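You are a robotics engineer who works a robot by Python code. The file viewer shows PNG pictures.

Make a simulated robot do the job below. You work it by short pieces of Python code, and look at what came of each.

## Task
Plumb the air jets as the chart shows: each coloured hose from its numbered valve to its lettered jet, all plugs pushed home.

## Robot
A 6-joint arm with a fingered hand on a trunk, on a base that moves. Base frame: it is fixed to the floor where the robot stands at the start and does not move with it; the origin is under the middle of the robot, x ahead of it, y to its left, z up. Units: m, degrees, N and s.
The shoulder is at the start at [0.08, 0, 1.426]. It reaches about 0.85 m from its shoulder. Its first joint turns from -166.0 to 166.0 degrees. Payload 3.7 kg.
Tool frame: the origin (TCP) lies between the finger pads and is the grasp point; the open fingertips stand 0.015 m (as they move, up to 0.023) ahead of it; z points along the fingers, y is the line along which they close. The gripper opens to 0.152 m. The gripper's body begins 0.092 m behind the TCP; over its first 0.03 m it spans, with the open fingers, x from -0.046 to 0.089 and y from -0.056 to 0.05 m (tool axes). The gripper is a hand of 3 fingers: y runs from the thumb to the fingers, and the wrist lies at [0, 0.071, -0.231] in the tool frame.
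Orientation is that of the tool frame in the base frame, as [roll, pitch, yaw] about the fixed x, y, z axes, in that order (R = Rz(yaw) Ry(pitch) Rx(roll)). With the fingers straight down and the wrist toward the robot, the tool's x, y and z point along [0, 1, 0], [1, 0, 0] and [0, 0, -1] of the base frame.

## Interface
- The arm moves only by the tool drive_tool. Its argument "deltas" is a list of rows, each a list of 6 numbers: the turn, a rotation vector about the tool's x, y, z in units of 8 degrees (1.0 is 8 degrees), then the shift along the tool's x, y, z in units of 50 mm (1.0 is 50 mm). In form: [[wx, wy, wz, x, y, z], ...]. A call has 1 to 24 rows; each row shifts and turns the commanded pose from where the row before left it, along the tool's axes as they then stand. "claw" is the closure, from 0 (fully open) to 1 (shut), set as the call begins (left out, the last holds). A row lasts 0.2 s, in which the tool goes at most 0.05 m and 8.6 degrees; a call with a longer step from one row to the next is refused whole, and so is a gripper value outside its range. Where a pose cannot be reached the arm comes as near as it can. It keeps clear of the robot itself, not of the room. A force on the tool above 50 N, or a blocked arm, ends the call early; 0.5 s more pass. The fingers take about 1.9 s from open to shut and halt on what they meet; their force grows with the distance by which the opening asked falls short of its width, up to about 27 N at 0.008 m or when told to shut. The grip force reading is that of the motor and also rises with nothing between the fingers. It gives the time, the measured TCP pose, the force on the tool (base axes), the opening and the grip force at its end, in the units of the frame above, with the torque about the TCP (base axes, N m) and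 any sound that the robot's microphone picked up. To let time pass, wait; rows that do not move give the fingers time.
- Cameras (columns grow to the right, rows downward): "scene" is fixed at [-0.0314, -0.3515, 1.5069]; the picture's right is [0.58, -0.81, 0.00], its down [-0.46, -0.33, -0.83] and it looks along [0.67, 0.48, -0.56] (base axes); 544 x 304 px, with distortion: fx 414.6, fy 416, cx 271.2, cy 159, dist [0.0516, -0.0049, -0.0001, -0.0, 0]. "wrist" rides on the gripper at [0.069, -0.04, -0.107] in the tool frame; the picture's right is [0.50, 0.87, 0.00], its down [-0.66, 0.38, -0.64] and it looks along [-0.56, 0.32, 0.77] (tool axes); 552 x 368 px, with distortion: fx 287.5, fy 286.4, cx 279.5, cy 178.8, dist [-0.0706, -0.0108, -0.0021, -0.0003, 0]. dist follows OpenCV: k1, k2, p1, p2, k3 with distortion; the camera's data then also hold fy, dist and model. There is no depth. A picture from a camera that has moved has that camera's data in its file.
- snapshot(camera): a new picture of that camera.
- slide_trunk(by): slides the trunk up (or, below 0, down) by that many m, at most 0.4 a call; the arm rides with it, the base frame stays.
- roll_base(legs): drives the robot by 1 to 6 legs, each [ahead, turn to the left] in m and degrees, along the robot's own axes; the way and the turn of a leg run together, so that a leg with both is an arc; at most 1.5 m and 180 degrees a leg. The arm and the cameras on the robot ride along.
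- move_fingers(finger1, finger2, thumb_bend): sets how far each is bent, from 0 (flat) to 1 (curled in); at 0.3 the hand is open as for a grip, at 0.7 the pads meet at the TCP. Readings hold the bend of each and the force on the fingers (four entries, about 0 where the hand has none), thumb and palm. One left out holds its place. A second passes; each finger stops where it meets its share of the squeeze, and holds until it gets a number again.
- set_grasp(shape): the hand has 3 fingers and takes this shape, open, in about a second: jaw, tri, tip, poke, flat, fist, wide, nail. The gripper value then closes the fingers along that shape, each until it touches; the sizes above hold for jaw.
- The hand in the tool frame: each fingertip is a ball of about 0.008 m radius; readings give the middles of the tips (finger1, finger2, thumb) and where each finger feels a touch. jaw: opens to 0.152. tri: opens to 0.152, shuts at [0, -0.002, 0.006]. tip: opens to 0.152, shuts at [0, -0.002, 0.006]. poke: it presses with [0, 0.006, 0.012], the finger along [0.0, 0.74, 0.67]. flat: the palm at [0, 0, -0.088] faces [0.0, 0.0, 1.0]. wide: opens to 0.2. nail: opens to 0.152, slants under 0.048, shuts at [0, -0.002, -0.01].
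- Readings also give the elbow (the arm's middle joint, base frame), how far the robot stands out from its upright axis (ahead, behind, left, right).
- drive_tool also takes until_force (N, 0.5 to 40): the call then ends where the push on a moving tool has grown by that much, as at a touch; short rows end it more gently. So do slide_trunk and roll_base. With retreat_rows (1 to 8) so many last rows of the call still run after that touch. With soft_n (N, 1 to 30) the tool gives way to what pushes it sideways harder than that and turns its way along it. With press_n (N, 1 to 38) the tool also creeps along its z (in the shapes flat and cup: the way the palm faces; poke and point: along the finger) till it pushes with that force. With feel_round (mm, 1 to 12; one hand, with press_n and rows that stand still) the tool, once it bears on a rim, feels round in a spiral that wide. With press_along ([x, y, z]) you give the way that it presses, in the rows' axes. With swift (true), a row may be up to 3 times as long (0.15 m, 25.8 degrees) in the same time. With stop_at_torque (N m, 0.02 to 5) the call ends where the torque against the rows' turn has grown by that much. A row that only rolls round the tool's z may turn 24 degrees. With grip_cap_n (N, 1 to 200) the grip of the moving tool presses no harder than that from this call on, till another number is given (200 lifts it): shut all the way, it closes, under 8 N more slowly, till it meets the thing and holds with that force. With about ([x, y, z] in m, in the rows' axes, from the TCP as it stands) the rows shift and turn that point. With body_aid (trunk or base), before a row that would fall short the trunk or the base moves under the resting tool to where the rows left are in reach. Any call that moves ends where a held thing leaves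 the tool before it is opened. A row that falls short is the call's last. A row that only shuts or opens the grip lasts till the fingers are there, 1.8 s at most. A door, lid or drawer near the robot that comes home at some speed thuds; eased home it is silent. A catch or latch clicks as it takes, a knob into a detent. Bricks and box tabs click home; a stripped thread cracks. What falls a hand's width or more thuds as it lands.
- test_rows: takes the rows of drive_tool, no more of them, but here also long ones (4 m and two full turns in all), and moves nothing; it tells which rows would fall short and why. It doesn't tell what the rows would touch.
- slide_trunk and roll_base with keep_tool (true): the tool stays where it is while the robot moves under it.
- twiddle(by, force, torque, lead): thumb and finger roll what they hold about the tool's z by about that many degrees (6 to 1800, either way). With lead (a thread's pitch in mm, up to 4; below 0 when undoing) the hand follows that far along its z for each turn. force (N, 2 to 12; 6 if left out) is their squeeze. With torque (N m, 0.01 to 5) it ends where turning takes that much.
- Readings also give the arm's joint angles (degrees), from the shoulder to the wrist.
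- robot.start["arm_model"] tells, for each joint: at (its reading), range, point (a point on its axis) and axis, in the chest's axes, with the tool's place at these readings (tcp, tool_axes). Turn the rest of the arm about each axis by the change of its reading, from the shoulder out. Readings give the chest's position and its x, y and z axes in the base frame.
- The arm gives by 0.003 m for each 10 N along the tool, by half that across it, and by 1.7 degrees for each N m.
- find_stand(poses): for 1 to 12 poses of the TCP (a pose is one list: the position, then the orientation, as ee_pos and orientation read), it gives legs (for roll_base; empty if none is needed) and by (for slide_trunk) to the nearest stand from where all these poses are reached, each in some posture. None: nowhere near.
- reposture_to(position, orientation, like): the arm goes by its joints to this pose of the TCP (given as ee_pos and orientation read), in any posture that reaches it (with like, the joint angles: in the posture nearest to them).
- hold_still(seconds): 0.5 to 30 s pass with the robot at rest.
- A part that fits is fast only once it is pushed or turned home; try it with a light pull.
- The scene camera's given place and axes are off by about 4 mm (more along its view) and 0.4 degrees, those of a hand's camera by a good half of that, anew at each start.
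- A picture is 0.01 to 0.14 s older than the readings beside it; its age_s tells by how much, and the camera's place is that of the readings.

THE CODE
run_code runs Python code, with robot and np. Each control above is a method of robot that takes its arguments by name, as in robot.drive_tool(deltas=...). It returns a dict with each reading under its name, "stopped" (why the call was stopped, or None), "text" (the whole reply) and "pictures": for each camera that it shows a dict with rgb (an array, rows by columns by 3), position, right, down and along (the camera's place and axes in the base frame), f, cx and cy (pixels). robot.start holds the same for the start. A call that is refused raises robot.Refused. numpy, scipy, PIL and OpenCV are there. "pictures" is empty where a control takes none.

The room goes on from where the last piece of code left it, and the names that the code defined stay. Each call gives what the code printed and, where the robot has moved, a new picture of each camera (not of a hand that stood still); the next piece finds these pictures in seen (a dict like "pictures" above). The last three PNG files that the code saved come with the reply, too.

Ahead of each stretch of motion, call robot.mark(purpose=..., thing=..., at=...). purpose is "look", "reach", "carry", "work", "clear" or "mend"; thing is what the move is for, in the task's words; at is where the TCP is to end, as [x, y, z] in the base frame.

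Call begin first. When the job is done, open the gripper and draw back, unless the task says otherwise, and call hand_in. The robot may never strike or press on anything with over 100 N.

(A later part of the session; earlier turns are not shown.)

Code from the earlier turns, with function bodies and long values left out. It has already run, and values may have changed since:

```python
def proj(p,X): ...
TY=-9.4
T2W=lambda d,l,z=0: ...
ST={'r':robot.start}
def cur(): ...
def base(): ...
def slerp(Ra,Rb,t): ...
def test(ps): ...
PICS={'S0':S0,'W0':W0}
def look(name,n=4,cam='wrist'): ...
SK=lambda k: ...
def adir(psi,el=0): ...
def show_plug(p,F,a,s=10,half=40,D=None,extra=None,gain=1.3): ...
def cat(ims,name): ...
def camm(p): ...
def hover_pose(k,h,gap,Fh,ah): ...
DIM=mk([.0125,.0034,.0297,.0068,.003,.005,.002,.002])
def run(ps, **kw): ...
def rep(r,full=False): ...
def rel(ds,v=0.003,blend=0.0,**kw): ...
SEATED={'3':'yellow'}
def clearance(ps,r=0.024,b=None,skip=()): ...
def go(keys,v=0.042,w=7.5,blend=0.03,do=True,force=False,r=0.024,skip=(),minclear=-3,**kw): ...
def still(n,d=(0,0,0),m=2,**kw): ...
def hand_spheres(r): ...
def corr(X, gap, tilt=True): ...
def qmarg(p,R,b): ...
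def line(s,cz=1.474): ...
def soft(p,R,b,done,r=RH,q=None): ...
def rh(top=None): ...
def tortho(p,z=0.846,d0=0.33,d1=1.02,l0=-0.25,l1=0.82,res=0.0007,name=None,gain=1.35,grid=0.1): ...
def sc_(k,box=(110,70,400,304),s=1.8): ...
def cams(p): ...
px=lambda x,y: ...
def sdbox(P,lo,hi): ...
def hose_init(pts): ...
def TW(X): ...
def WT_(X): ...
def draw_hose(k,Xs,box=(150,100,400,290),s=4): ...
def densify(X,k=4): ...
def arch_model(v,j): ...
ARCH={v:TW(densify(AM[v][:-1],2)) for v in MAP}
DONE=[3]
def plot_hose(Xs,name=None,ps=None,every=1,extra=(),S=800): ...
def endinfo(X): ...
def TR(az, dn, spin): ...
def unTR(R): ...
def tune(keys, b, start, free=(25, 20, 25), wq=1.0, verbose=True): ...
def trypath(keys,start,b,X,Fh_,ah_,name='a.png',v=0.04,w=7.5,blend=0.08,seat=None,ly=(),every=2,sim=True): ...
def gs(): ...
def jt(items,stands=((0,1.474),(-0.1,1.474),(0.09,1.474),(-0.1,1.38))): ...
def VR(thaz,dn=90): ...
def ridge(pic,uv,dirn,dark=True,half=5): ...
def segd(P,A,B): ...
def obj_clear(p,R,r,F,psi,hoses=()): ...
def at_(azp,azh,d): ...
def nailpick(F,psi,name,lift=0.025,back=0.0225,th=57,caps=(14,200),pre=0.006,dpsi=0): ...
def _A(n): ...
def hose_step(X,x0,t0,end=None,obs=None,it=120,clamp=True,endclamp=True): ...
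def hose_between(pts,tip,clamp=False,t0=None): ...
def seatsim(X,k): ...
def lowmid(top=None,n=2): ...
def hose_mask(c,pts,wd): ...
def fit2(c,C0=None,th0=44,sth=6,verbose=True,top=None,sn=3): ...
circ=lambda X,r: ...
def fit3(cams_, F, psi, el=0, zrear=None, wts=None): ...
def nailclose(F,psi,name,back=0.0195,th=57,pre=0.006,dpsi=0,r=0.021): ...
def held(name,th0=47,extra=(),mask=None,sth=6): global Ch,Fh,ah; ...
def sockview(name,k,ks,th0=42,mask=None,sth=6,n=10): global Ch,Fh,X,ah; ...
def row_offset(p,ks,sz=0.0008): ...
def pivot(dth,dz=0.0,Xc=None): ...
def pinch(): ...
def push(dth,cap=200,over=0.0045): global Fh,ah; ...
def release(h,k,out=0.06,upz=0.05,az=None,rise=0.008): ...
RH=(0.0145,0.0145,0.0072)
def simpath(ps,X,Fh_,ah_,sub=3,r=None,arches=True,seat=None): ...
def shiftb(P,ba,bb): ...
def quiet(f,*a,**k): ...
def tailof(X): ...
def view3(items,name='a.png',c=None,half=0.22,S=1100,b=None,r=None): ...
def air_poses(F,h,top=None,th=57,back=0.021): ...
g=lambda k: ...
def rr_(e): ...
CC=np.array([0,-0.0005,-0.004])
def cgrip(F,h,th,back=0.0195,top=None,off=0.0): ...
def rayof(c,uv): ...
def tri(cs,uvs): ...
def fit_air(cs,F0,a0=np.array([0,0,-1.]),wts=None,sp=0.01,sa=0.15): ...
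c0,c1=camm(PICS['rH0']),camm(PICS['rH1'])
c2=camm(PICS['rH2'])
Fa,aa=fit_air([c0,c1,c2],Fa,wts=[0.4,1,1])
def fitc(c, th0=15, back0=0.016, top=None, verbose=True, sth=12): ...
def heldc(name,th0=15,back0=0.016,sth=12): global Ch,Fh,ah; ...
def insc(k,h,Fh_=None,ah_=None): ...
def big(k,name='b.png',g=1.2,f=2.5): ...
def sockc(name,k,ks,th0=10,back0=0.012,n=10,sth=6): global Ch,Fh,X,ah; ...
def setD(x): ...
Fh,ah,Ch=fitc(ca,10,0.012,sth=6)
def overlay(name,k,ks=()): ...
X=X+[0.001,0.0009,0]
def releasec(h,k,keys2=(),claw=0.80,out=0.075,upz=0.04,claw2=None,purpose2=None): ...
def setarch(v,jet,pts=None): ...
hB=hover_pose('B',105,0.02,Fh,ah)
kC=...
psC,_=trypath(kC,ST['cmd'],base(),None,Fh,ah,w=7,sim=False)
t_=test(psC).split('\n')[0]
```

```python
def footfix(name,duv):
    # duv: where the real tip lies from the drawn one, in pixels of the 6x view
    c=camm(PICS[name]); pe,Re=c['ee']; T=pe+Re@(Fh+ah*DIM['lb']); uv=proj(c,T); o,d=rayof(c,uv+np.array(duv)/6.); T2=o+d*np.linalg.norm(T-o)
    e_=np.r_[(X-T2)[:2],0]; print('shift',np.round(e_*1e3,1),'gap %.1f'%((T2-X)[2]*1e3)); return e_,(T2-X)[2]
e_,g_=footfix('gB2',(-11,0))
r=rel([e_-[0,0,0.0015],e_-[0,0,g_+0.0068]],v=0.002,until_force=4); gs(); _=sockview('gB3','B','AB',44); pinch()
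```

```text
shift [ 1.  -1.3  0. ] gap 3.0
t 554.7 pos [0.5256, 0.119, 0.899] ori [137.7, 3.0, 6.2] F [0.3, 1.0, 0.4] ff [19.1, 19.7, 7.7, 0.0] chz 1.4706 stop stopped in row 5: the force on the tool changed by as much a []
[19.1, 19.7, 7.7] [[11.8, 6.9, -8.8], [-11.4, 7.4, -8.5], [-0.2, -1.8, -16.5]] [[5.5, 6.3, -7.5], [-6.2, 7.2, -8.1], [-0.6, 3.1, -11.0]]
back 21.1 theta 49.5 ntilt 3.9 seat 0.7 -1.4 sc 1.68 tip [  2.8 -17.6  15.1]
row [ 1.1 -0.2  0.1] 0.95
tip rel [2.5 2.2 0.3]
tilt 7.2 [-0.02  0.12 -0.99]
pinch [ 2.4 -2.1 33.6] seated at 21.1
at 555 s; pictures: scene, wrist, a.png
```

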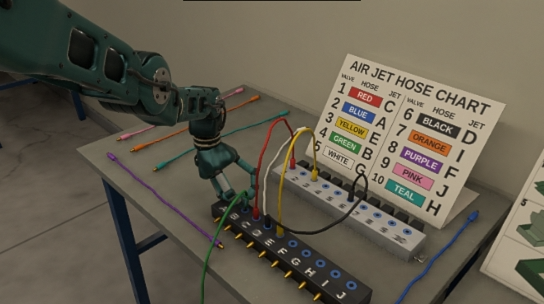

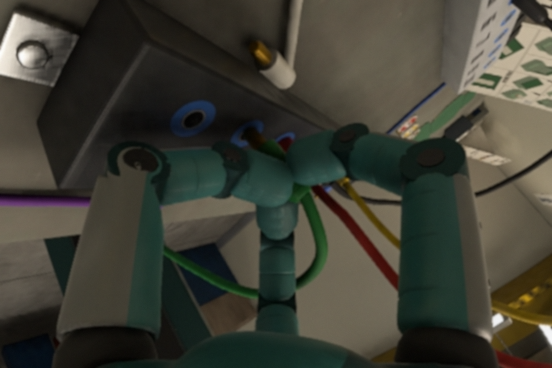

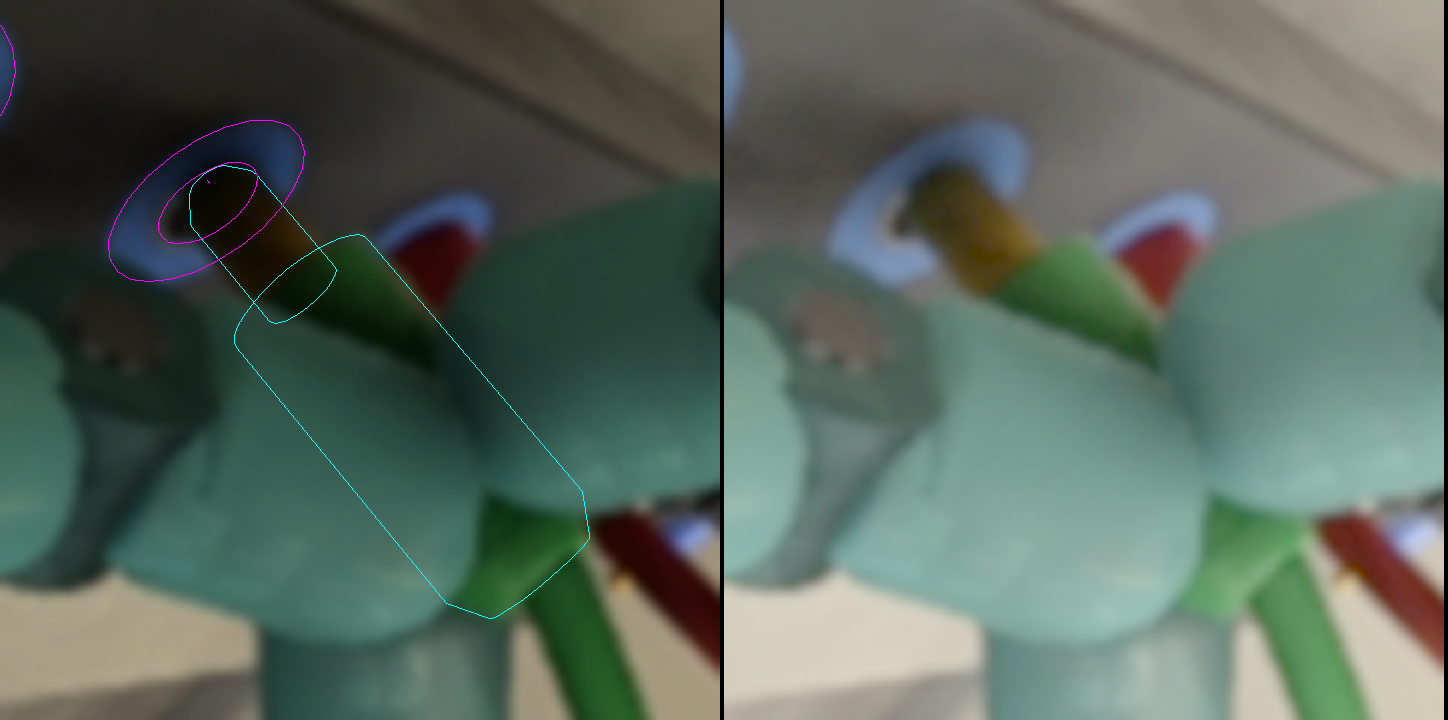

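```python
pe,Re=cur(); ST['cmd']=(pe,Re); e_=np.array([-0.0028,-0.0030,0])
rel([(0,0,0.0012),e_+[0,0,0.0012]],v=0.003)
r=rel([(0,0,-0.0055)],v=0.002,until_force=4); gs(); _=sockview('gB4','B','AB',48); pinch()
```

```text
t 555.7 pos [0.5223, 0.1167, 0.9004] ori [137.7, 3.1, 6.1] F [-1.3, 0.3, -1.5] ff [19.2, 20.1, 7.9, 0.0] chz 1.4707 stop  []
t 557.1 pos [0.5229, 0.1161, 0.8974] ori [137.7, 3.1, 6.1] F [-0.1, 0.6, 0.3] ff [19.4, 19.8, 6.8, 0.0] chz 1.4706 stop stopped in row 3: the force on the tool changed by as much a []
[19.4, 19.8, 6.8] [[11.8, 6.9, -8.8], [-11.4, 7.4, -8.5], [-0.2, -1.8, -16.5]] [[7.1, 6.5, -8.4], [-5.5, 6.3, -8.2], [-0.4, 2.8, -11.5]]
back 21.3 theta 48.5 ntilt 2.5 seat 0.7 -1.4 sc 1.63 tip [  2.2 -17.6  15.2]
row [ 0.2 -1.5  0.3] 0.92
tip rel [ 0.2  0.4 -1.6]
tilt 6.2 [-0.04  0.1  -0.99]
pinch [ 1.  -3.2 32. ] seated at 21.3
at 557 s; pictures: scene, wrist, a.png
```

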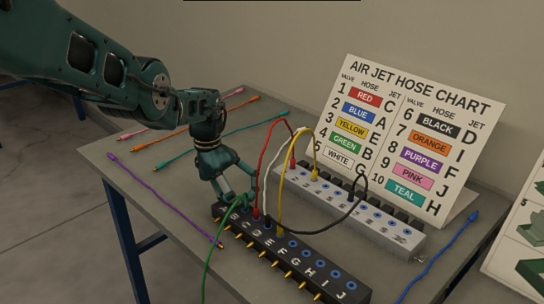

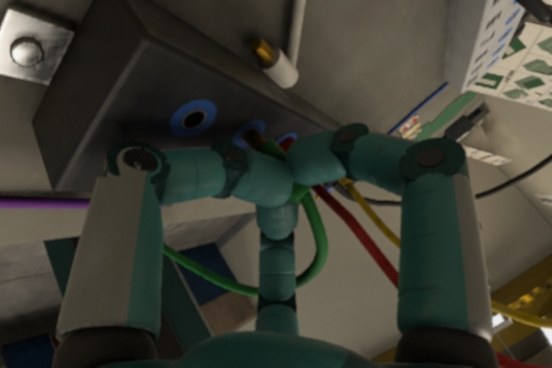

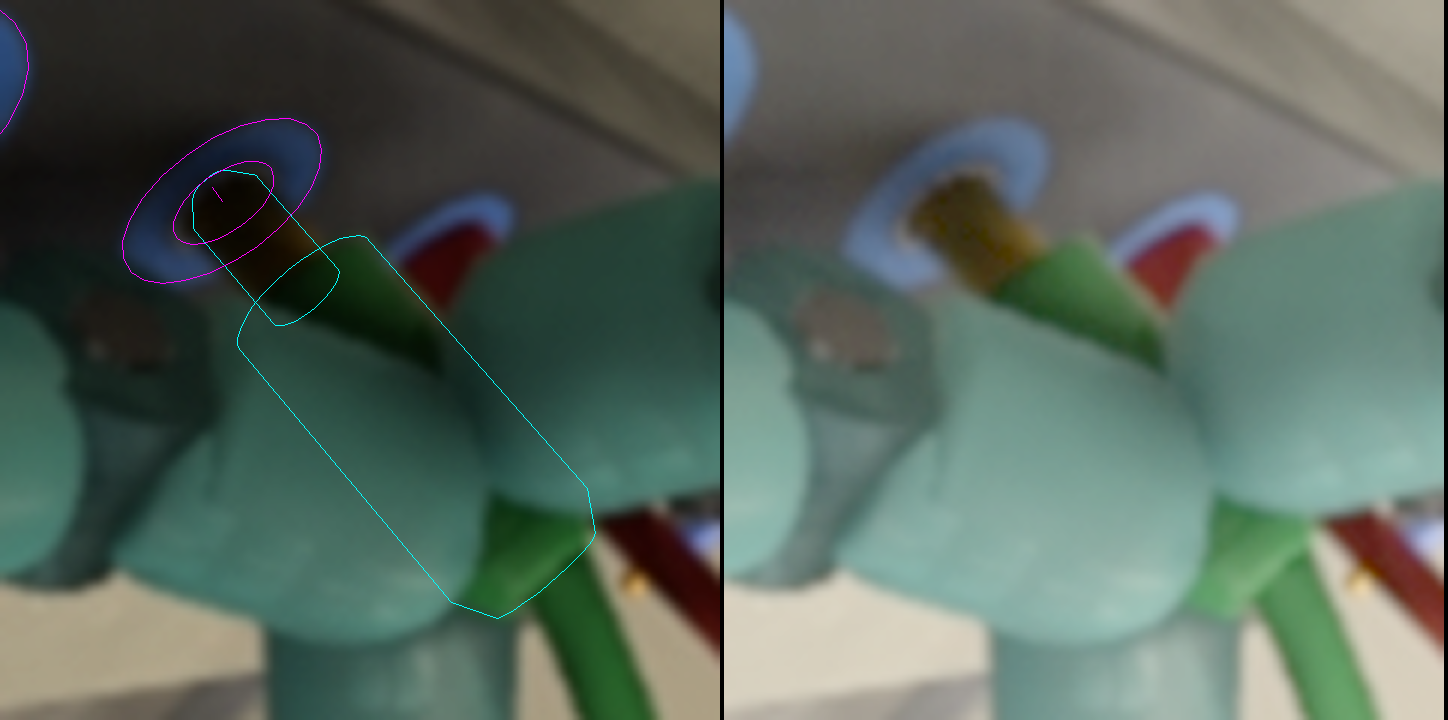

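```python
k_,a2=pivot(18,-0.0055,Xc=X+[0,0.001,0]); go([k_],w=3,v=0.004,minclear=-9,r=RH,until_force=9); gs(); _=sockview('gB5','B','AB',32); pinch()
```

```text
rows 6 margin 29 maxstep 4 minJ6 73 end [ 20.  35.  44.  10. -80.  97.] | every row is in reach | {'jets': (5, 'th'), 'plugs': (20, 'f2')}
t 558.7 pos [0.5231, 0.1207, 0.8945] ori [149.5, 2.2, 6.6] F [0.8, -4.0, 5.3] ff [20.5, 20.3, 6.0, 0.0] chz 1.4717 stop  []
[20.5, 20.3, 6.0] [[12.3, 6.6, -8.9], [-12.0, 6.7, -7.5], [-0.2, -1.8, -16.5]] [[5.7, 7.5, -5.5], [-6.2, 8.6, -6.0], [-0.4, 1.9, -12.1]]
back 20.9 theta 30.3 ntilt -1.0 seat 1.2 -0.6 sc 1.55 tip [ 0.8 -9.3 21.7]
row [ 1.3 -0.4  0.2] 0.96
tip rel [-1.2 -1.9 -4.6]
tilt 3.2 [-0.05 -0.02 -1.  ]
pinch [ 0.6 -1.6 28.8] seated at 20.9
at 559 s; pictures: scene, wrist, a.png
```

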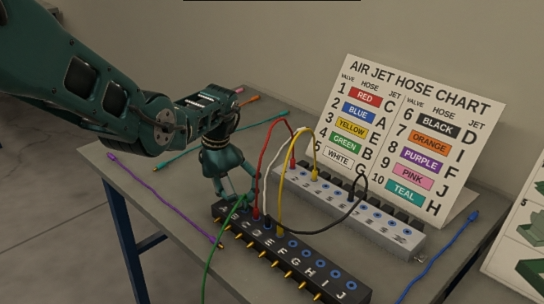

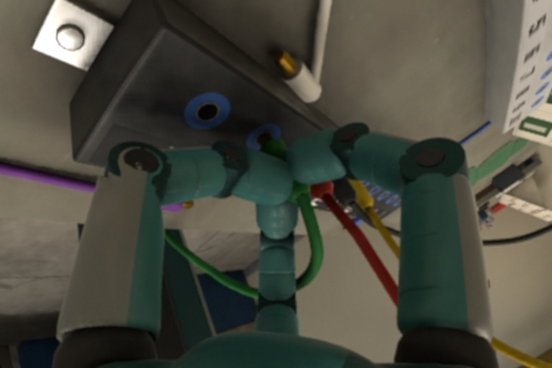

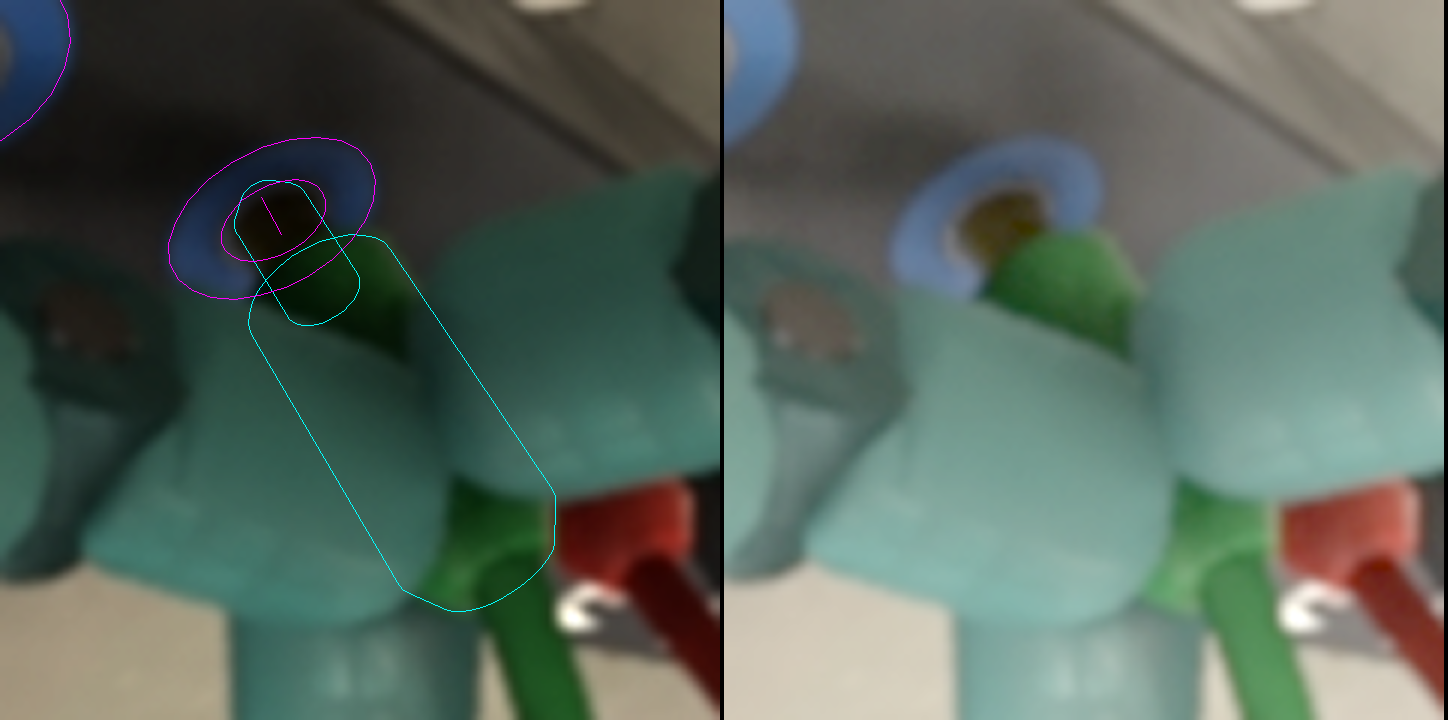

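```python
def regrip(k,h,name,ks,gap=0.0058,th=12,back=0.0165,top=None):
    # the plug stands in its socket: open a little, centre a steep hand on it
    global Fh,ah,Ch,X
    pe,Re=cur(); pc,Rc_=ST['cmd']; pt,R_,Fq,aq=cgrip(X+[0,0,gap],h,th,back,top)
    run([(pc,Rc_),(pe,Rc_),(pe,Rc_)],claw=0.85,grip_cap_n=200)
    go([(pt,R_)],v=0.005,w=5,r=0.02,minclear=-8); gs()
    Fh,ah,Ch=Fq,aq,CC.copy(); c=camm(look(name,8)); x,v=row_offset(c,ks); X=SK(k)+x; print('row',np.round(x*1e3,1),round(v,2)); overlay(name,k)
r=rel([(0,0.0005,-0.003)],v=0.0015,until_force=5); gs(); pinch()
regrip('B',105,'gB6','AB')
```

```text
t 559.6 pos [0.522, 0.1233, 0.8933] ori [149.4, 2.2, 6.6] F [-0.1, -4.8, 7.1] ff [21.3, 21.0, 6.4, 0.0] chz 1.4726 stop  []
[21.3, 21.0, 6.4] [[12.3, 6.6, -8.9], [-12.0, 6.7, -7.5], [-0.2, -1.8, -16.5]] [[6.0, 7.6, -3.4], [-5.5, 8.0, -5.3], [-0.7, 2.7, -11.2]]
pinch [-0.5  1.1 27.6] seated at 20.9
t 560.6 pos [0.5221, 0.1247, 0.8935] ori [149.7, 2.4, 6.7] F [-0.2, 0.2, 0.9] ff [0.0, 0.0, 0.1, 0.0] chz 1.4724 stop  []
rows 5 margin 31 maxstep 5 minJ6 79 end [ 31.  31.  53.  28. -84.  87.] | every row is in reach | {'table': (39, 'th'), 'jets': (3, 'th'), 'plugs': (12, 'f2')}
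t 562.1 pos [0.5244, 0.1208, 0.8944] ori [167.9, 0.0, 5.5] F [0.4, 1.1, 1.1] ff [0.0, 0.0, 0.0, 0.0] chz 1.4724 stop  []
[0.0, 0.0, 0.0] [[16.7, 10.4, -10.4], [-16.6, 10.5, -9.7], [-0.2, -19.3, -9.7]] []
row [1.2 1.1 0.1] 0.81
tip rel [-0.1  0.9 -6.4] tilt 0.1
at 562 s; pictures: scene, wrist, a.png
```

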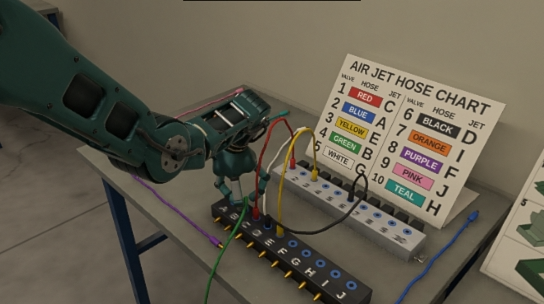

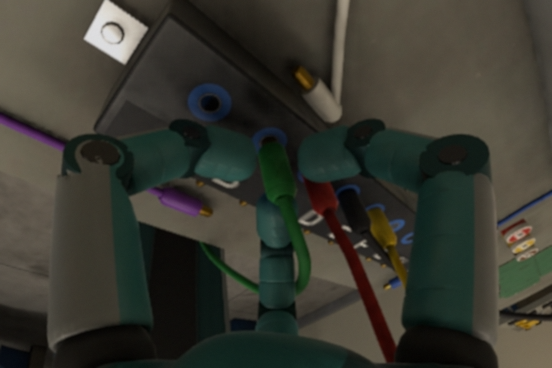

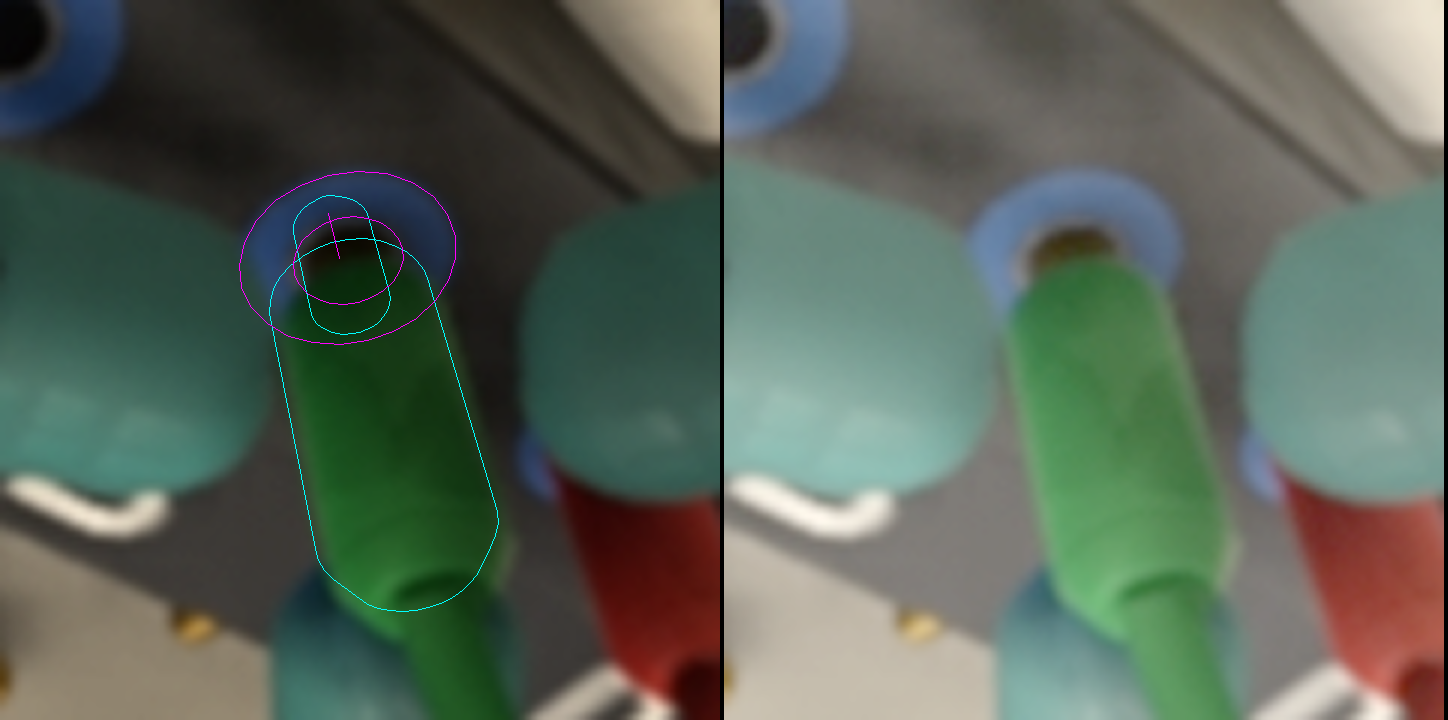

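```python
def closepush(k,name,gap=0.0065,over=0.008,up_=0.0007,lat=(0,0)):
    pe,Re=cur(); pc,Rc_=ST['cmd']; d=pe+Re@Fh-X; n_=pc+[-d[0]*0.8,-d[1]*0.8,up_]
    run([(pc,Rc_)]+[(n_,Rc_)]*4,claw=1.0,grip_cap_n=200); gs()
    r=rel([(lat[0],lat[1],-gap-over)],v=0.002,until_force=26); gs(); print('snap' in r['text']); look(name,8); overlay(name,k); return 'snap' in r['text']
sn=closepush('B','gB7',gap=0.007,lat=(0,-0.001))
```

```text
t 564.5 pos [0.526, 0.1206, 0.895] ori [167.9, -0.1, 5.5] F [1.1, 2.6, -0.8] ff [16.5, 14.6, 17.6, 0.1] chz 1.4726 stop  ['mean force: [0.29, 1.19, 0.11]']
[16.5, 14.6, 17.6] [[9.2, 4.9, -9.7], [-14.0, 8.2, -10.6], [-0.9, -10.8, -9.8]] [[2.9, 4.2, -4.0], [-11.2, 5.2, -12.2], [-3.8, -6.0, -2.2]]
t 566.3 pos [0.5258, 0.1222, 0.8869] ori [168.2, -0.5, 5.5] F [2.3, 5.6, 14.5] ff [26.7, 24.2, 29.0, 0.1] chz 1.4724 stop  ['heard: snap']
[26.7, 24.2, 29.0] [[9.2, 4.9, -9.7], [-15.3, 7.7, -11.2], [-0.9, -10.8, -9.8]] [[2.8, 5.3, -5.0], [-9.3, 5.8, -8.6], [-3.7, -4.8, -2.3]]
True
tip rel [  1.5   2.5 -13.9] tilt 0.5
at 566 s; pictures: scene, wrist, a.png
```

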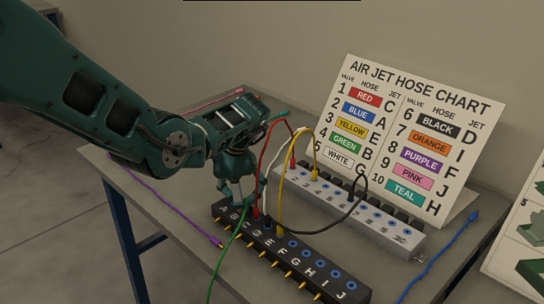

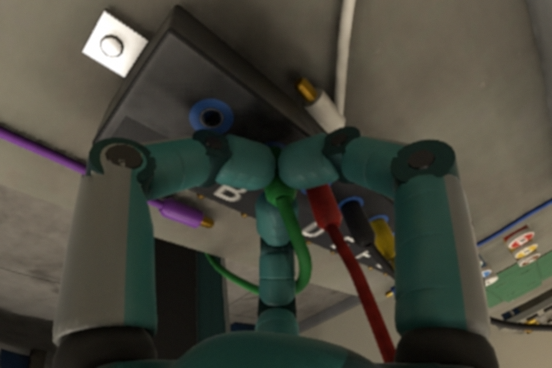

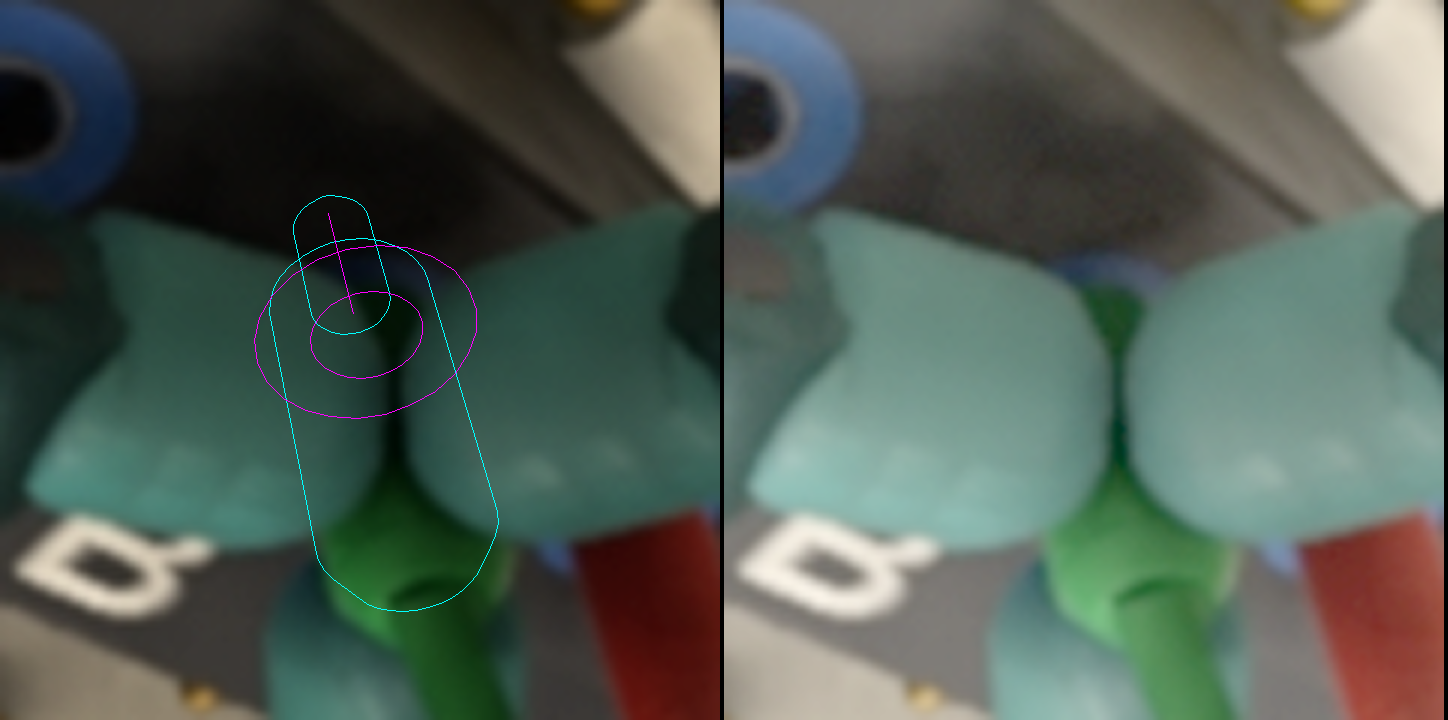

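```python
SEATED['B']='green'
def cpose(k,h,top,gap,th=10,back=0.015):
    return cgrip(SK(k)+[0,0,0.0125+gap],h,th,back,top)[:2]
def survey(k,tops,Ws,stands,th=10):
    for top in tops:
        for W_ in Ws:
            P=[cpose(k,W_+180,top,g_,th) for g_ in (0.05,0.005,-0.0125)]; o=[]
            for b_ in stands:
                r_=[qmarg(p_,R_,b_) for p_,R_ in P]; q=r_[1][1]; o.append('%4.0f %-29s'%(min(x[0] for x in r_),'' if q is None else ' '.join('%4.0f'%x for x in q)))
            cl=clearance(P[-1:],0.02,stands[0]); s_=soft(*P[-1],stands[0],DONE,0.02)
            print(top,'W%4d'%W_,'|'.join(o),cl.get('plugs'),cl.get('chart'),round(s_[0]*1e3),s_[1:])
survey('4',('th','f1'),(90,110,130,180,200,220,240),[line(-0.08),line(-0.02),line(0.04)])
b=base(); b_=(b[0],b[1],b[2],1.22)
for top in ('th','f1'):
    for h in (110,125,140,160,200,225):
        pk=cgrip(T2W(0.317,0.14,0.595),h,33,0.017,top)[:2]; m1,q1=qmarg(*pk,b_); print(top,h,round(m1),None if q1 is None else np.round(q1),clearance([pk],0.026,b_))
```

```text
Traceback (most recent call last):
  File "code316", line 10, in survey
    cl=clearance(P[-1:],0.02,stands[0]); s_=soft(*P[-1],stands[0],DONE,0.02)
                                            ~~~~^^^^^^^^^^^^^^^^^^^^^^^^^^^^
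  File "code153", line 13, in soft
    N,C,Rr=allsph(p,R,b,r,q); worst=(-0.1,None,None)
           ~~~~~~^^^^^^^^^^^
  File "code153", line 8, in allsph
    sh,el,wr=armpts(p,R,b,q)
             ~~~~~~^^^^^^^^^
  File "code152", line 18, in armpts
    az=np.radians(b[2]-q[0]); e=np.array([np.cos(az),np.sin(az),0]); t=np.radians(q[1]+ELO)
                       ~^^^
TypeError: 'NoneType' object is not subscriptable
at 566 s; pictures: none, as the robot has not moved
```

```python
def softh(p_,R_,r=0.02,done=None):
    N_,C_,Rr_=hand_spheres(r); C_=p_+C_@R_.T; out=[]
    for v in (done or DONE):
        pen=Rr_[:,None]+0.003-np.linalg.norm(C_[:,None]-ARCH[v][None],axis=2); i,j=np.unravel_index(np.argmax(pen),pen.shape)
        if pen[i,j]>-0.005: out.append('%d:%s%d'%(v,N_[i],pen[i,j]*1e3))
    return ' '.join(out)
def survey(k,tops,Ws,stands,th=10):
    for top in tops:
        for W_ in Ws:
            P=[cpose(k,W_+180,top,g_,th) for g_ in (0.05,0.005,-0.0125)]; o=[]
            for b_ in stands:
                r_=[qmarg(p_,R_,b_) for p_,R_ in P]; q=r_[1][1]; o.append('%4.0f %-29s'%(min(x[0] for x in r_),'' if q is None else ' '.join('%4.0f'%x for x in q)))
            cl=clearance(P[-1:],0.02,stands[-1])
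            print(top,'W%4d'%W_,'|'.join(o),cl.get('plugs'),cl.get('chart'),softh(*P[-1]))
survey('4',('th','f1'),(90,110,130,180,200,220,240),[line(-0.08),line(-0.02),line(0.04)])
b=base(); b_=(b[0],b[1],b[2],1.22)
for top in ('th','f1'):
    for h in (110,125,140,160,200,225):
        pk=cgrip(T2W(0.317,0.14,0.595),h,33,0.017,top)[:2]; m1,q1=qmarg(*pk,b_); print(top,h,round(m1),None if q1 is None else np.round(q1),clearance([pk],0.026,b_))
```

```text
th W  90  -99   51   43   31  -31  -74  -86|  25   56   31   54  -30  -81  -97|  24   63   24   66  -29  -82 -105 (1, 'th') None 6:th2
th W 110   18   51   39   40  -29  -68 -106|  33   57   29   58  -27  -72 -116|  30   64   22   69  -24  -73 -124 (9, 'f2') None 
th W 130   25   52   36   45  -23  -61 -128|  31   58   27   61  -20  -65 -137|  23   65   21   71  -16  -67 -146 (-2, 'f2') None 3:f2-1 6:cam3
th W 180    2   55   34   50    5  -54  169|   8   61   26   63    9  -60  162|  15   68   21   72   12  -65  155 (1, 'f2') None 3:palm11
th W 200   25   56   35   48   17  -57  144|  29   62   27   62   19  -65  139|  27   69   22   70   21  -71  133 (11, 'f2') None 3:palm11
th W 220   23   57   37   44   26  -63  121|  34   63   29   58   26  -72  118|  28   70   24   67   27  -78  113 (12, 'th') None 3:palm12
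th W 240   13   57   40   37   30  -70  100|  26   64   31   54   30  -80   98|  19   71   26   64   30  -87   94 (2, 'th') None 3:palm19
f1 W  90   30   64   32   49   44  -61  119|  28   71   26   59   44  -68  117|  23   79   23   65   45  -75  113 (0, 'f1') None 6:f13
f1 W 110  -99   65   45   23   50  -66   93|  22   72   35   43   47  -78   97|  21   79   30   51   46  -86   95 (9, 'th') None 
f1 W 130  -99                              | -99                              | -99   77   41   31   42  -91   75 (-1, 'th') None 3:th-2
f1 W 180  -99                              | -99                              | -99                               (1, 'th') None 3:palm11
f1 W 200  -99                              | -99                              | -99                               (11, 'th') None 3:palm11
f1 W 220  -99                              | -99                              | -99                               (13, 'f1') None 3:palm12 1:cam10
f1 W 240  -99                              | -99                              | -99                               (3, 'f1') None 3:palm18 1:cam-2
th 110 14 [ 15.  -3.  93.   7. -88. 100.] {'table': (-2, 'wrist')}
th 125 11 [ 15.  -6.  96.   7. -90.  86.] {'table': (13, 'wrist')}
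th 140 8 [ 16.  -9.  99.   7. -92.  70.] {'table': (25, 'wrist')}
th 160 5 [ 19. -12. 101.   5. -94.  47.] {'table': (36, 'wrist')}
th 200 3 [ 30. -15. 104.  -0. -96.  -4.] {'table': (36, 'wrist')}
th 225 6 [ 37. -13. 102.  -4. -95. -36.] {'table': (21, 'wrist')}
f1 110 -11 [   3.   15.   56.  -31. -126.   -1.] {'table': (-18, 'wrist')}
f1 125 -7 [  -1.    9.   66.  -41. -122.  -13.] {'table': (19, 'wrist')}
f1 140 -1 [  -5.    2.   74.  -49. -116.  -24.] {}
f1 160 9 [  -8.   -8.   85.  -57. -103.  -35.] {}
f1 200 -10 [  4. -25.  97. -68. -56. -54.] {}
f1 225 -7 [  38.  -28.   98.  -10.   -9. -137.] {}
at 566 s; pictures: none, as the robot has not moved
```

```python
ST['top']='th'
pk=cgrip(T2W(0.317,0.15,0.595),128,33,0.0175)[:2]
pe,Re=cur(); pc,Rc0=ST['cmd']; base_=pe+[0,0,0.0008]; d=adir(105+TY)
robot.mark(purpose='clear',thing='green hose, plug in jet B',at=[float(x) for x in base_+d*0.08+[0,0,0.05]])
run([(pc,Rc0),(base_,Rc0)]+[(base_+[0,0,0.008*u],Rc0) for u in (0.1,0.5,1)],claw=0.79,grip_cap_n=200); gs()
go([(base_+d*0.03+[0,0,0.017],Rc0),(base_+d*0.085+[0,0,0.045],Rc0),(T2W(0.36,0.30,0.94),slerp(Rc0,pk[1],0.6)),(T2W(0.278,0.27,0.925),pk[1]),(T2W(0.262,0.26,0.885),pk[1])],v=0.035,r=0.026,skip=('B',),blend=0.03,minclear=-6)
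robot.mark(purpose='reach',thing='green hose, hanging second plug',at=[float(x) for x in pk[0]])
look('gH0s',4,'scene'); look('gH0',6); big('gH0s','c.png')
rep(robot.slide_trunk(by=-0.255)); ST['cmd']=cur(); look('gH1',6)
big('gH0','a.png',1.4,2); big('gH1','b.png',1.6,2)
```

```text
t 567.7 pos [0.5261, 0.1237, 0.8957] ori [167.7, 0.1, 5.4] F [1.1, -0.4, -0.7] ff [0.0, 0.1, 0.0, 0.1] chz 1.4722 stop  []
[0.0, 0.1, 0.0] [[20.7, 11.3, -10.1], [-22.2, 12.9, -9.0], [0.0, -24.3, -10.3]] []
rows 11 margin 15 maxstep 9 minJ6 84 end [-11.   0.  94.   7. -92. 110.] | every row is in reach | {'jets': (21, 'th'), 'plugs': (32, 'f2')}
t 570.5 pos [0.3002, 0.214, 0.8838] ori [147.2, 0.1, 28.3] F [-1.2, 0.3, 0.6] ff [0.0, 0.0, 0.1, 0.1] chz 1.4722 stop  []
t 574.0 pos [0.3022, 0.2137, 0.6297] ori [147.3, 0.1, 28.3] F [-1.4, 0.1, 0.9] ff [0.0, 0.1, 0.1, 0.0] chz 1.2186 stop  []
at 574 s; pictures: scene, wrist, c.png, a.png, b.png
```

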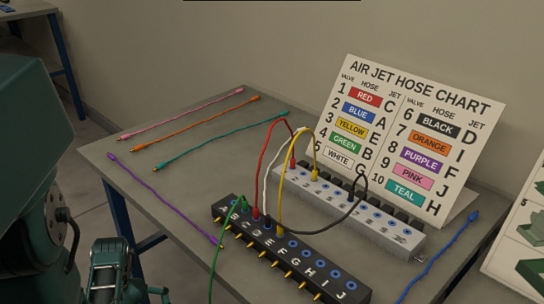

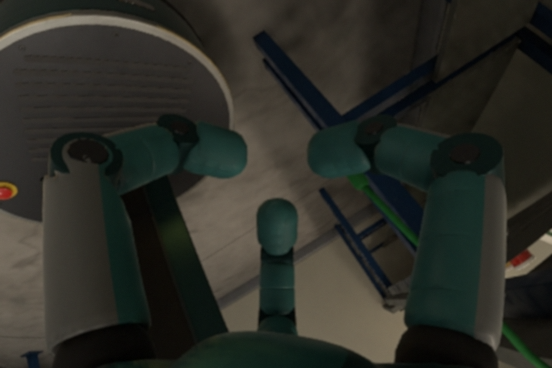

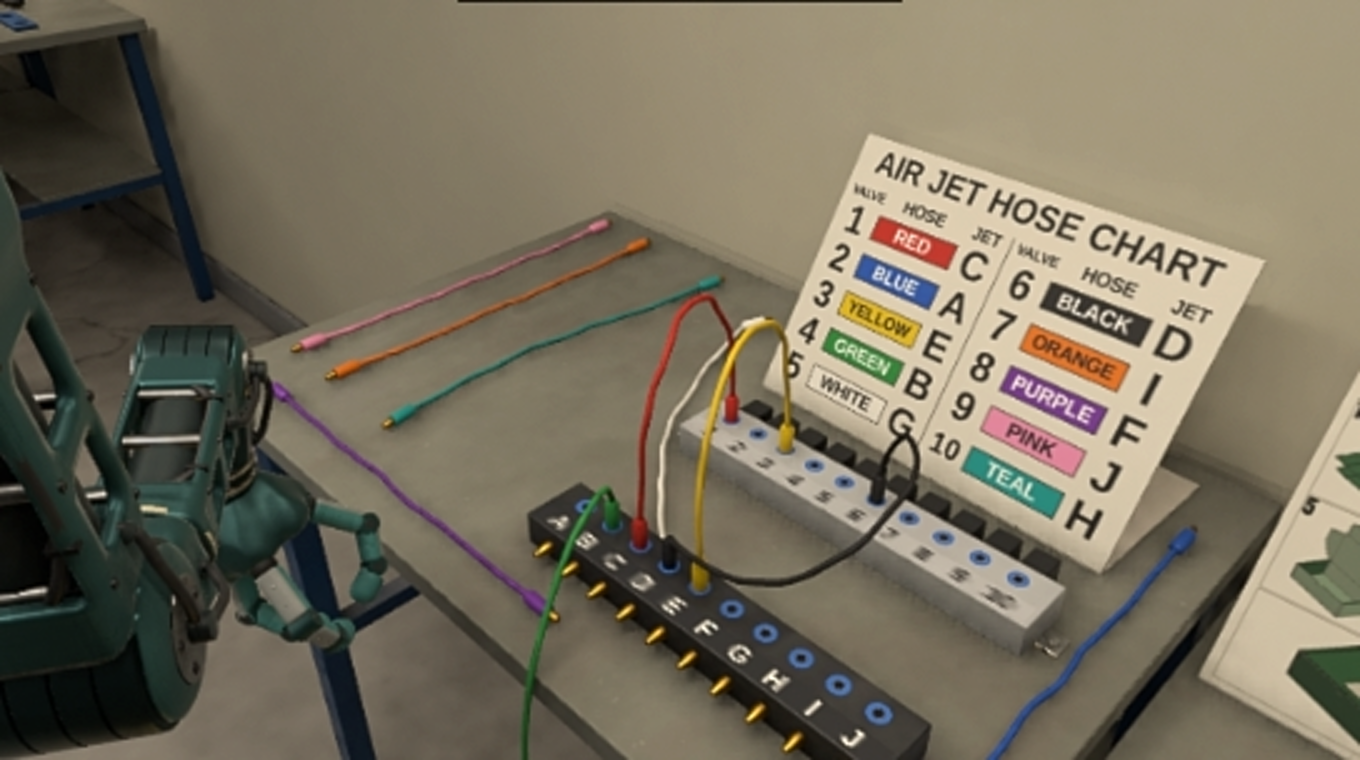

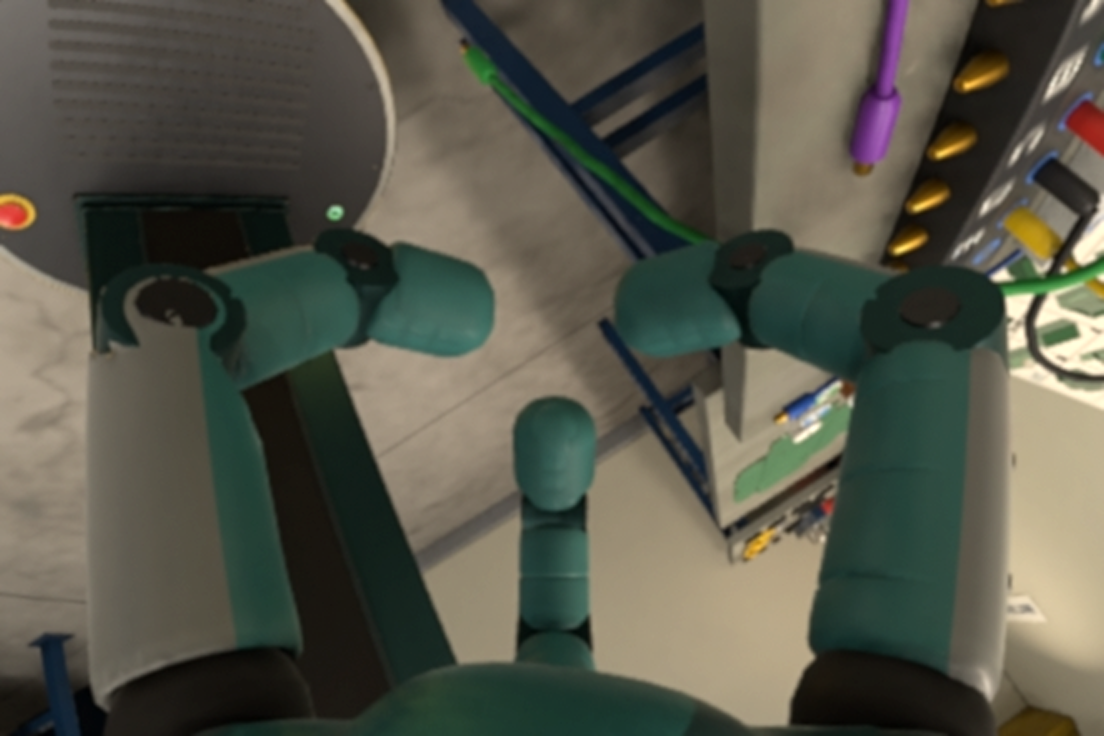

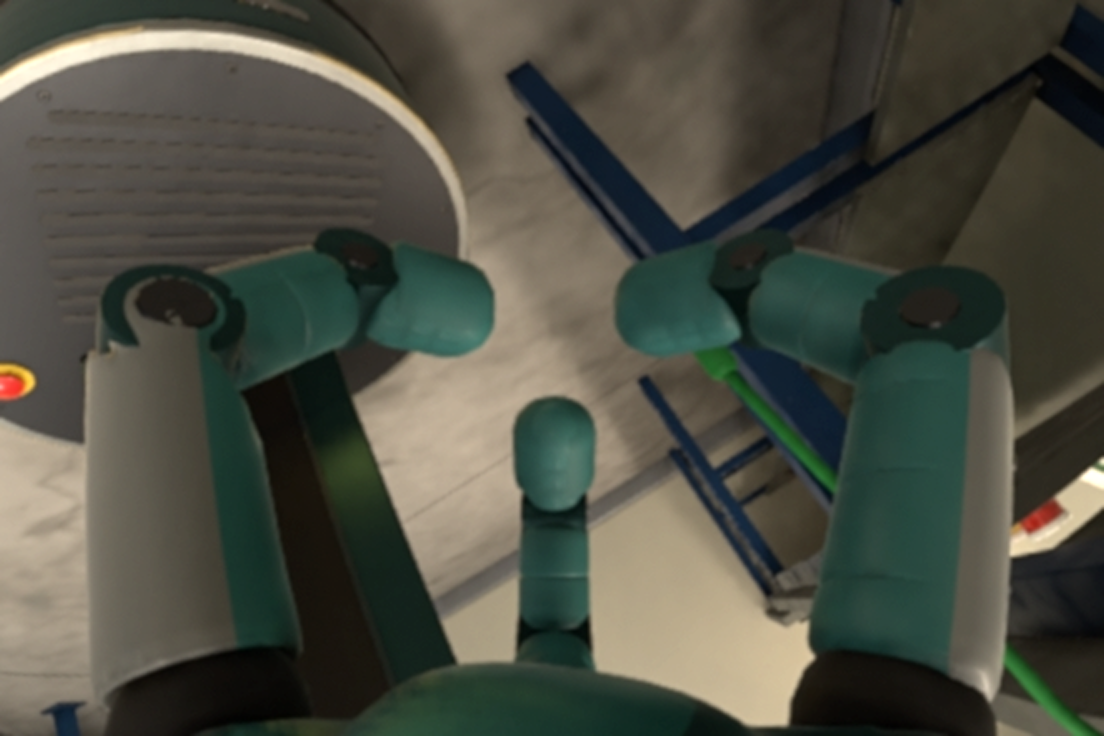

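```python
def airapproach(n0,n1,uvs,name,h,off=0.03,mid=0.0297,back=0.0175):
    global Fa,aa,c0,c1,c2
    c0,c1=camm(PICS[n0]),camm(PICS[n1]); M=tri([c0,c1],uvs); Fa,aa=fit_air([c0,c1],M-[0,0,mid],sp=0.006)
    pk=cgrip(Fa,h,33,back); d=adir(h+TY); print(round(qmarg(pk[0],pk[1],base())[0]),clearance([pk[:2]],0.026))
    go([(pk[0]+d*(off+0.03)+[0,0,0.004],pk[1]),(pk[0]+d*off,pk[1])],v=0.03,r=0.026,blend=0.02)
    look(name,6); c2=camm(PICS[name]); Fa,aa=fit_air([c0,c1,c2],Fa,wts=[0.4,1,1]); F2,a2=fit_air([c2],Fa,sp=0.005)
    cat([show_plug(c,Fa,aa,s=5,half=45,gain=1.7) for c in (c0,c1,c2)],'a.png')
def airin(name,h,back=0.0175):
    global Fa,aa
    pk=cgrip(Fa,h,33,back); go([pk[:2]],v=0.012,r=0.026)
    look(name,6); c3=camm(PICS[name]); F3,a3=fit_air([c3],Fa,sp=0.005); pe,Re=cur()
    Ft=Re.T@(F3-pe); at=Re.T@a3; s_=(CC-Ft)@at; print('back %.1f'%(-s_*1e3),'off',np.round((Ft+at*s_-CC)*1e3,1),np.round(at,2)); Fa,aa=F3,a3
    cat([show_plug(c3,F3,a3,s=5,half=55,gain=1.7),show_plug(c3,pe+Re@pk[2],Re@pk[3],s=5,half=55,gain=1.7)],'a.png'); return -s_,Ft+at*s_-CC
airapproach('gH0','gH1',[(246,40.5),(364,187)],'gH2',125)
```

```text
F [0.3182 0.1314 0.5917] axis [ 0.02 -0.13 -0.99] sc [np.float64(1.75), np.float64(1.06)]
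11 {'table': (11, 'wrist')}
rows 6 margin 23 maxstep 5 minJ6 89 end [ 10.  -7.  96.   7. -89.  91.] | every row is in reach | {'table': (29, 'wrist')}
t 575.5 pos [0.3233, 0.1027, 0.6056] ori [146.9, -0.1, 25.9] F [0.5, 0.8, -0.8] ff [0.0, 0.1, 0.1, 0.0] chz 1.2186 stop  []
F [0.3184 0.1291 0.5885] axis [-0.03  0.03 -1.  ] sc [np.float64(1.65), np.float64(1.05), np.float64(2.06)]
F [0.3183 0.1286 0.5882] axis [-0.02  0.05 -1.  ] sc [np.float64(2.07)]
at 576 s; pictures: scene, wrist, a.png
```

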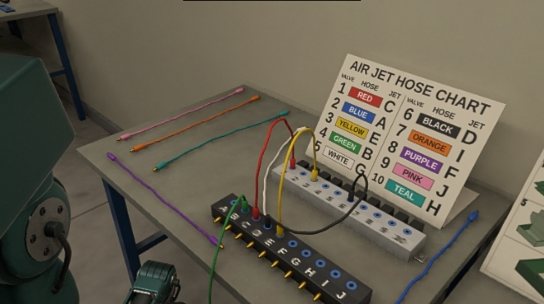

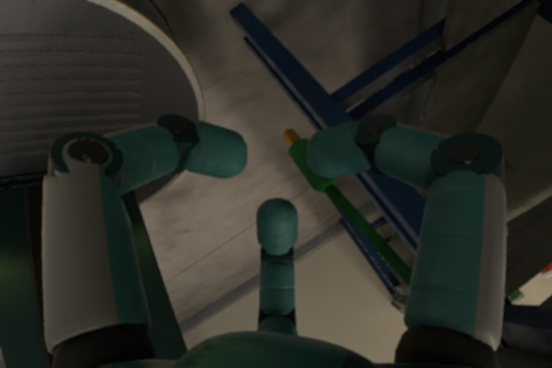

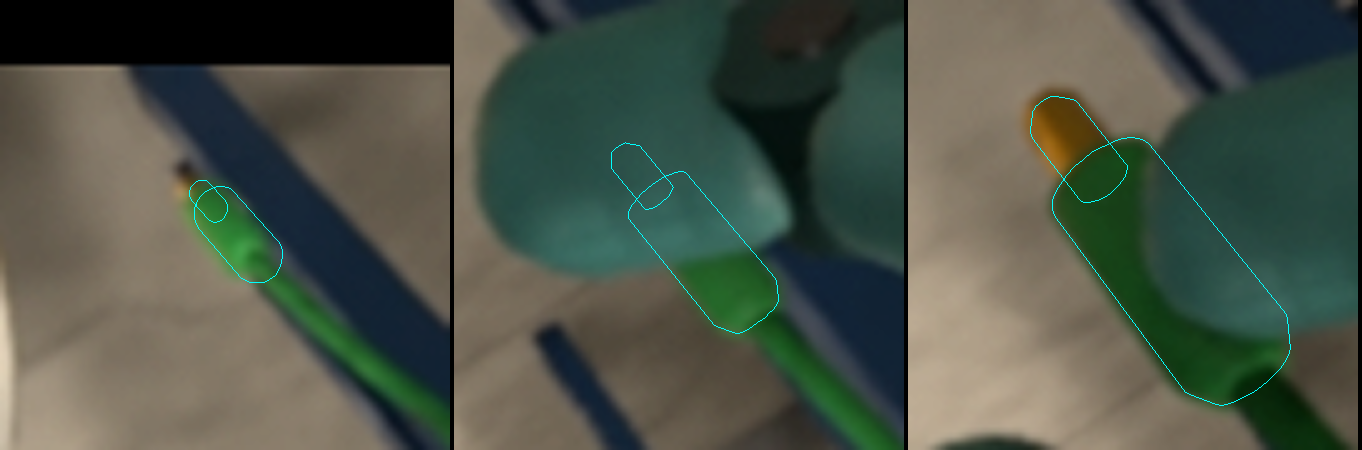

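```python
bk,off=airin('gH3',125,0.0175)
if abs(bk-0.0175)<0.002 and np.linalg.norm(off)<0.004:
    still(6,(0,0,0),claw=1.0,grip_cap_n=10); gs(); heldc('gH4',13,0.015)
```

```text
rows 4 margin 25 maxstep 2 minJ6 89 end [ 17.  -7.  96.   7. -90.  83.] | every row is in reach | {'table': (11, 'wrist')}
t 576.7 pos [0.3355, 0.0718, 0.6029] ori [146.8, 0.0, 25.8] F [0.3, 1.0, 0.2] ff [0.0, 0.1, 0.0, 0.1] chz 1.2186 stop  []
F [0.3162 0.1271 0.5878] axis [-0.01  0.08 -1.  ] sc [np.float64(2.11)]
back 18.1 off [-2.4  0.6  0.6] [ 0.04 -0.6   0.8 ]
t 578.6 pos [0.3353, 0.0718, 0.6028] ori [146.8, 0.0, 25.8] F [0.0, -0.7, 0.3] ff [8.0, 7.3, 4.6, 0.0] chz 1.2186 stop  ['mean force: [0.13, -0.01, 0.0]']
[8.0, 7.3, 4.6] [[9.5, 5.9, -10.7], [-12.3, 7.3, -10.4], [-0.5, -13.8, -10.5]] [[6.0, 2.2, -11.6], [-6.8, 4.6, -10.8], [0.6, -8.2, -6.9]]
back 13.5 theta 12.4 ntilt -2.4 off -1.0 -0.2 sc 1.65 tip [-2.1 -6.3 21.3]
at 579 s; pictures: scene, wrist, a.png
```

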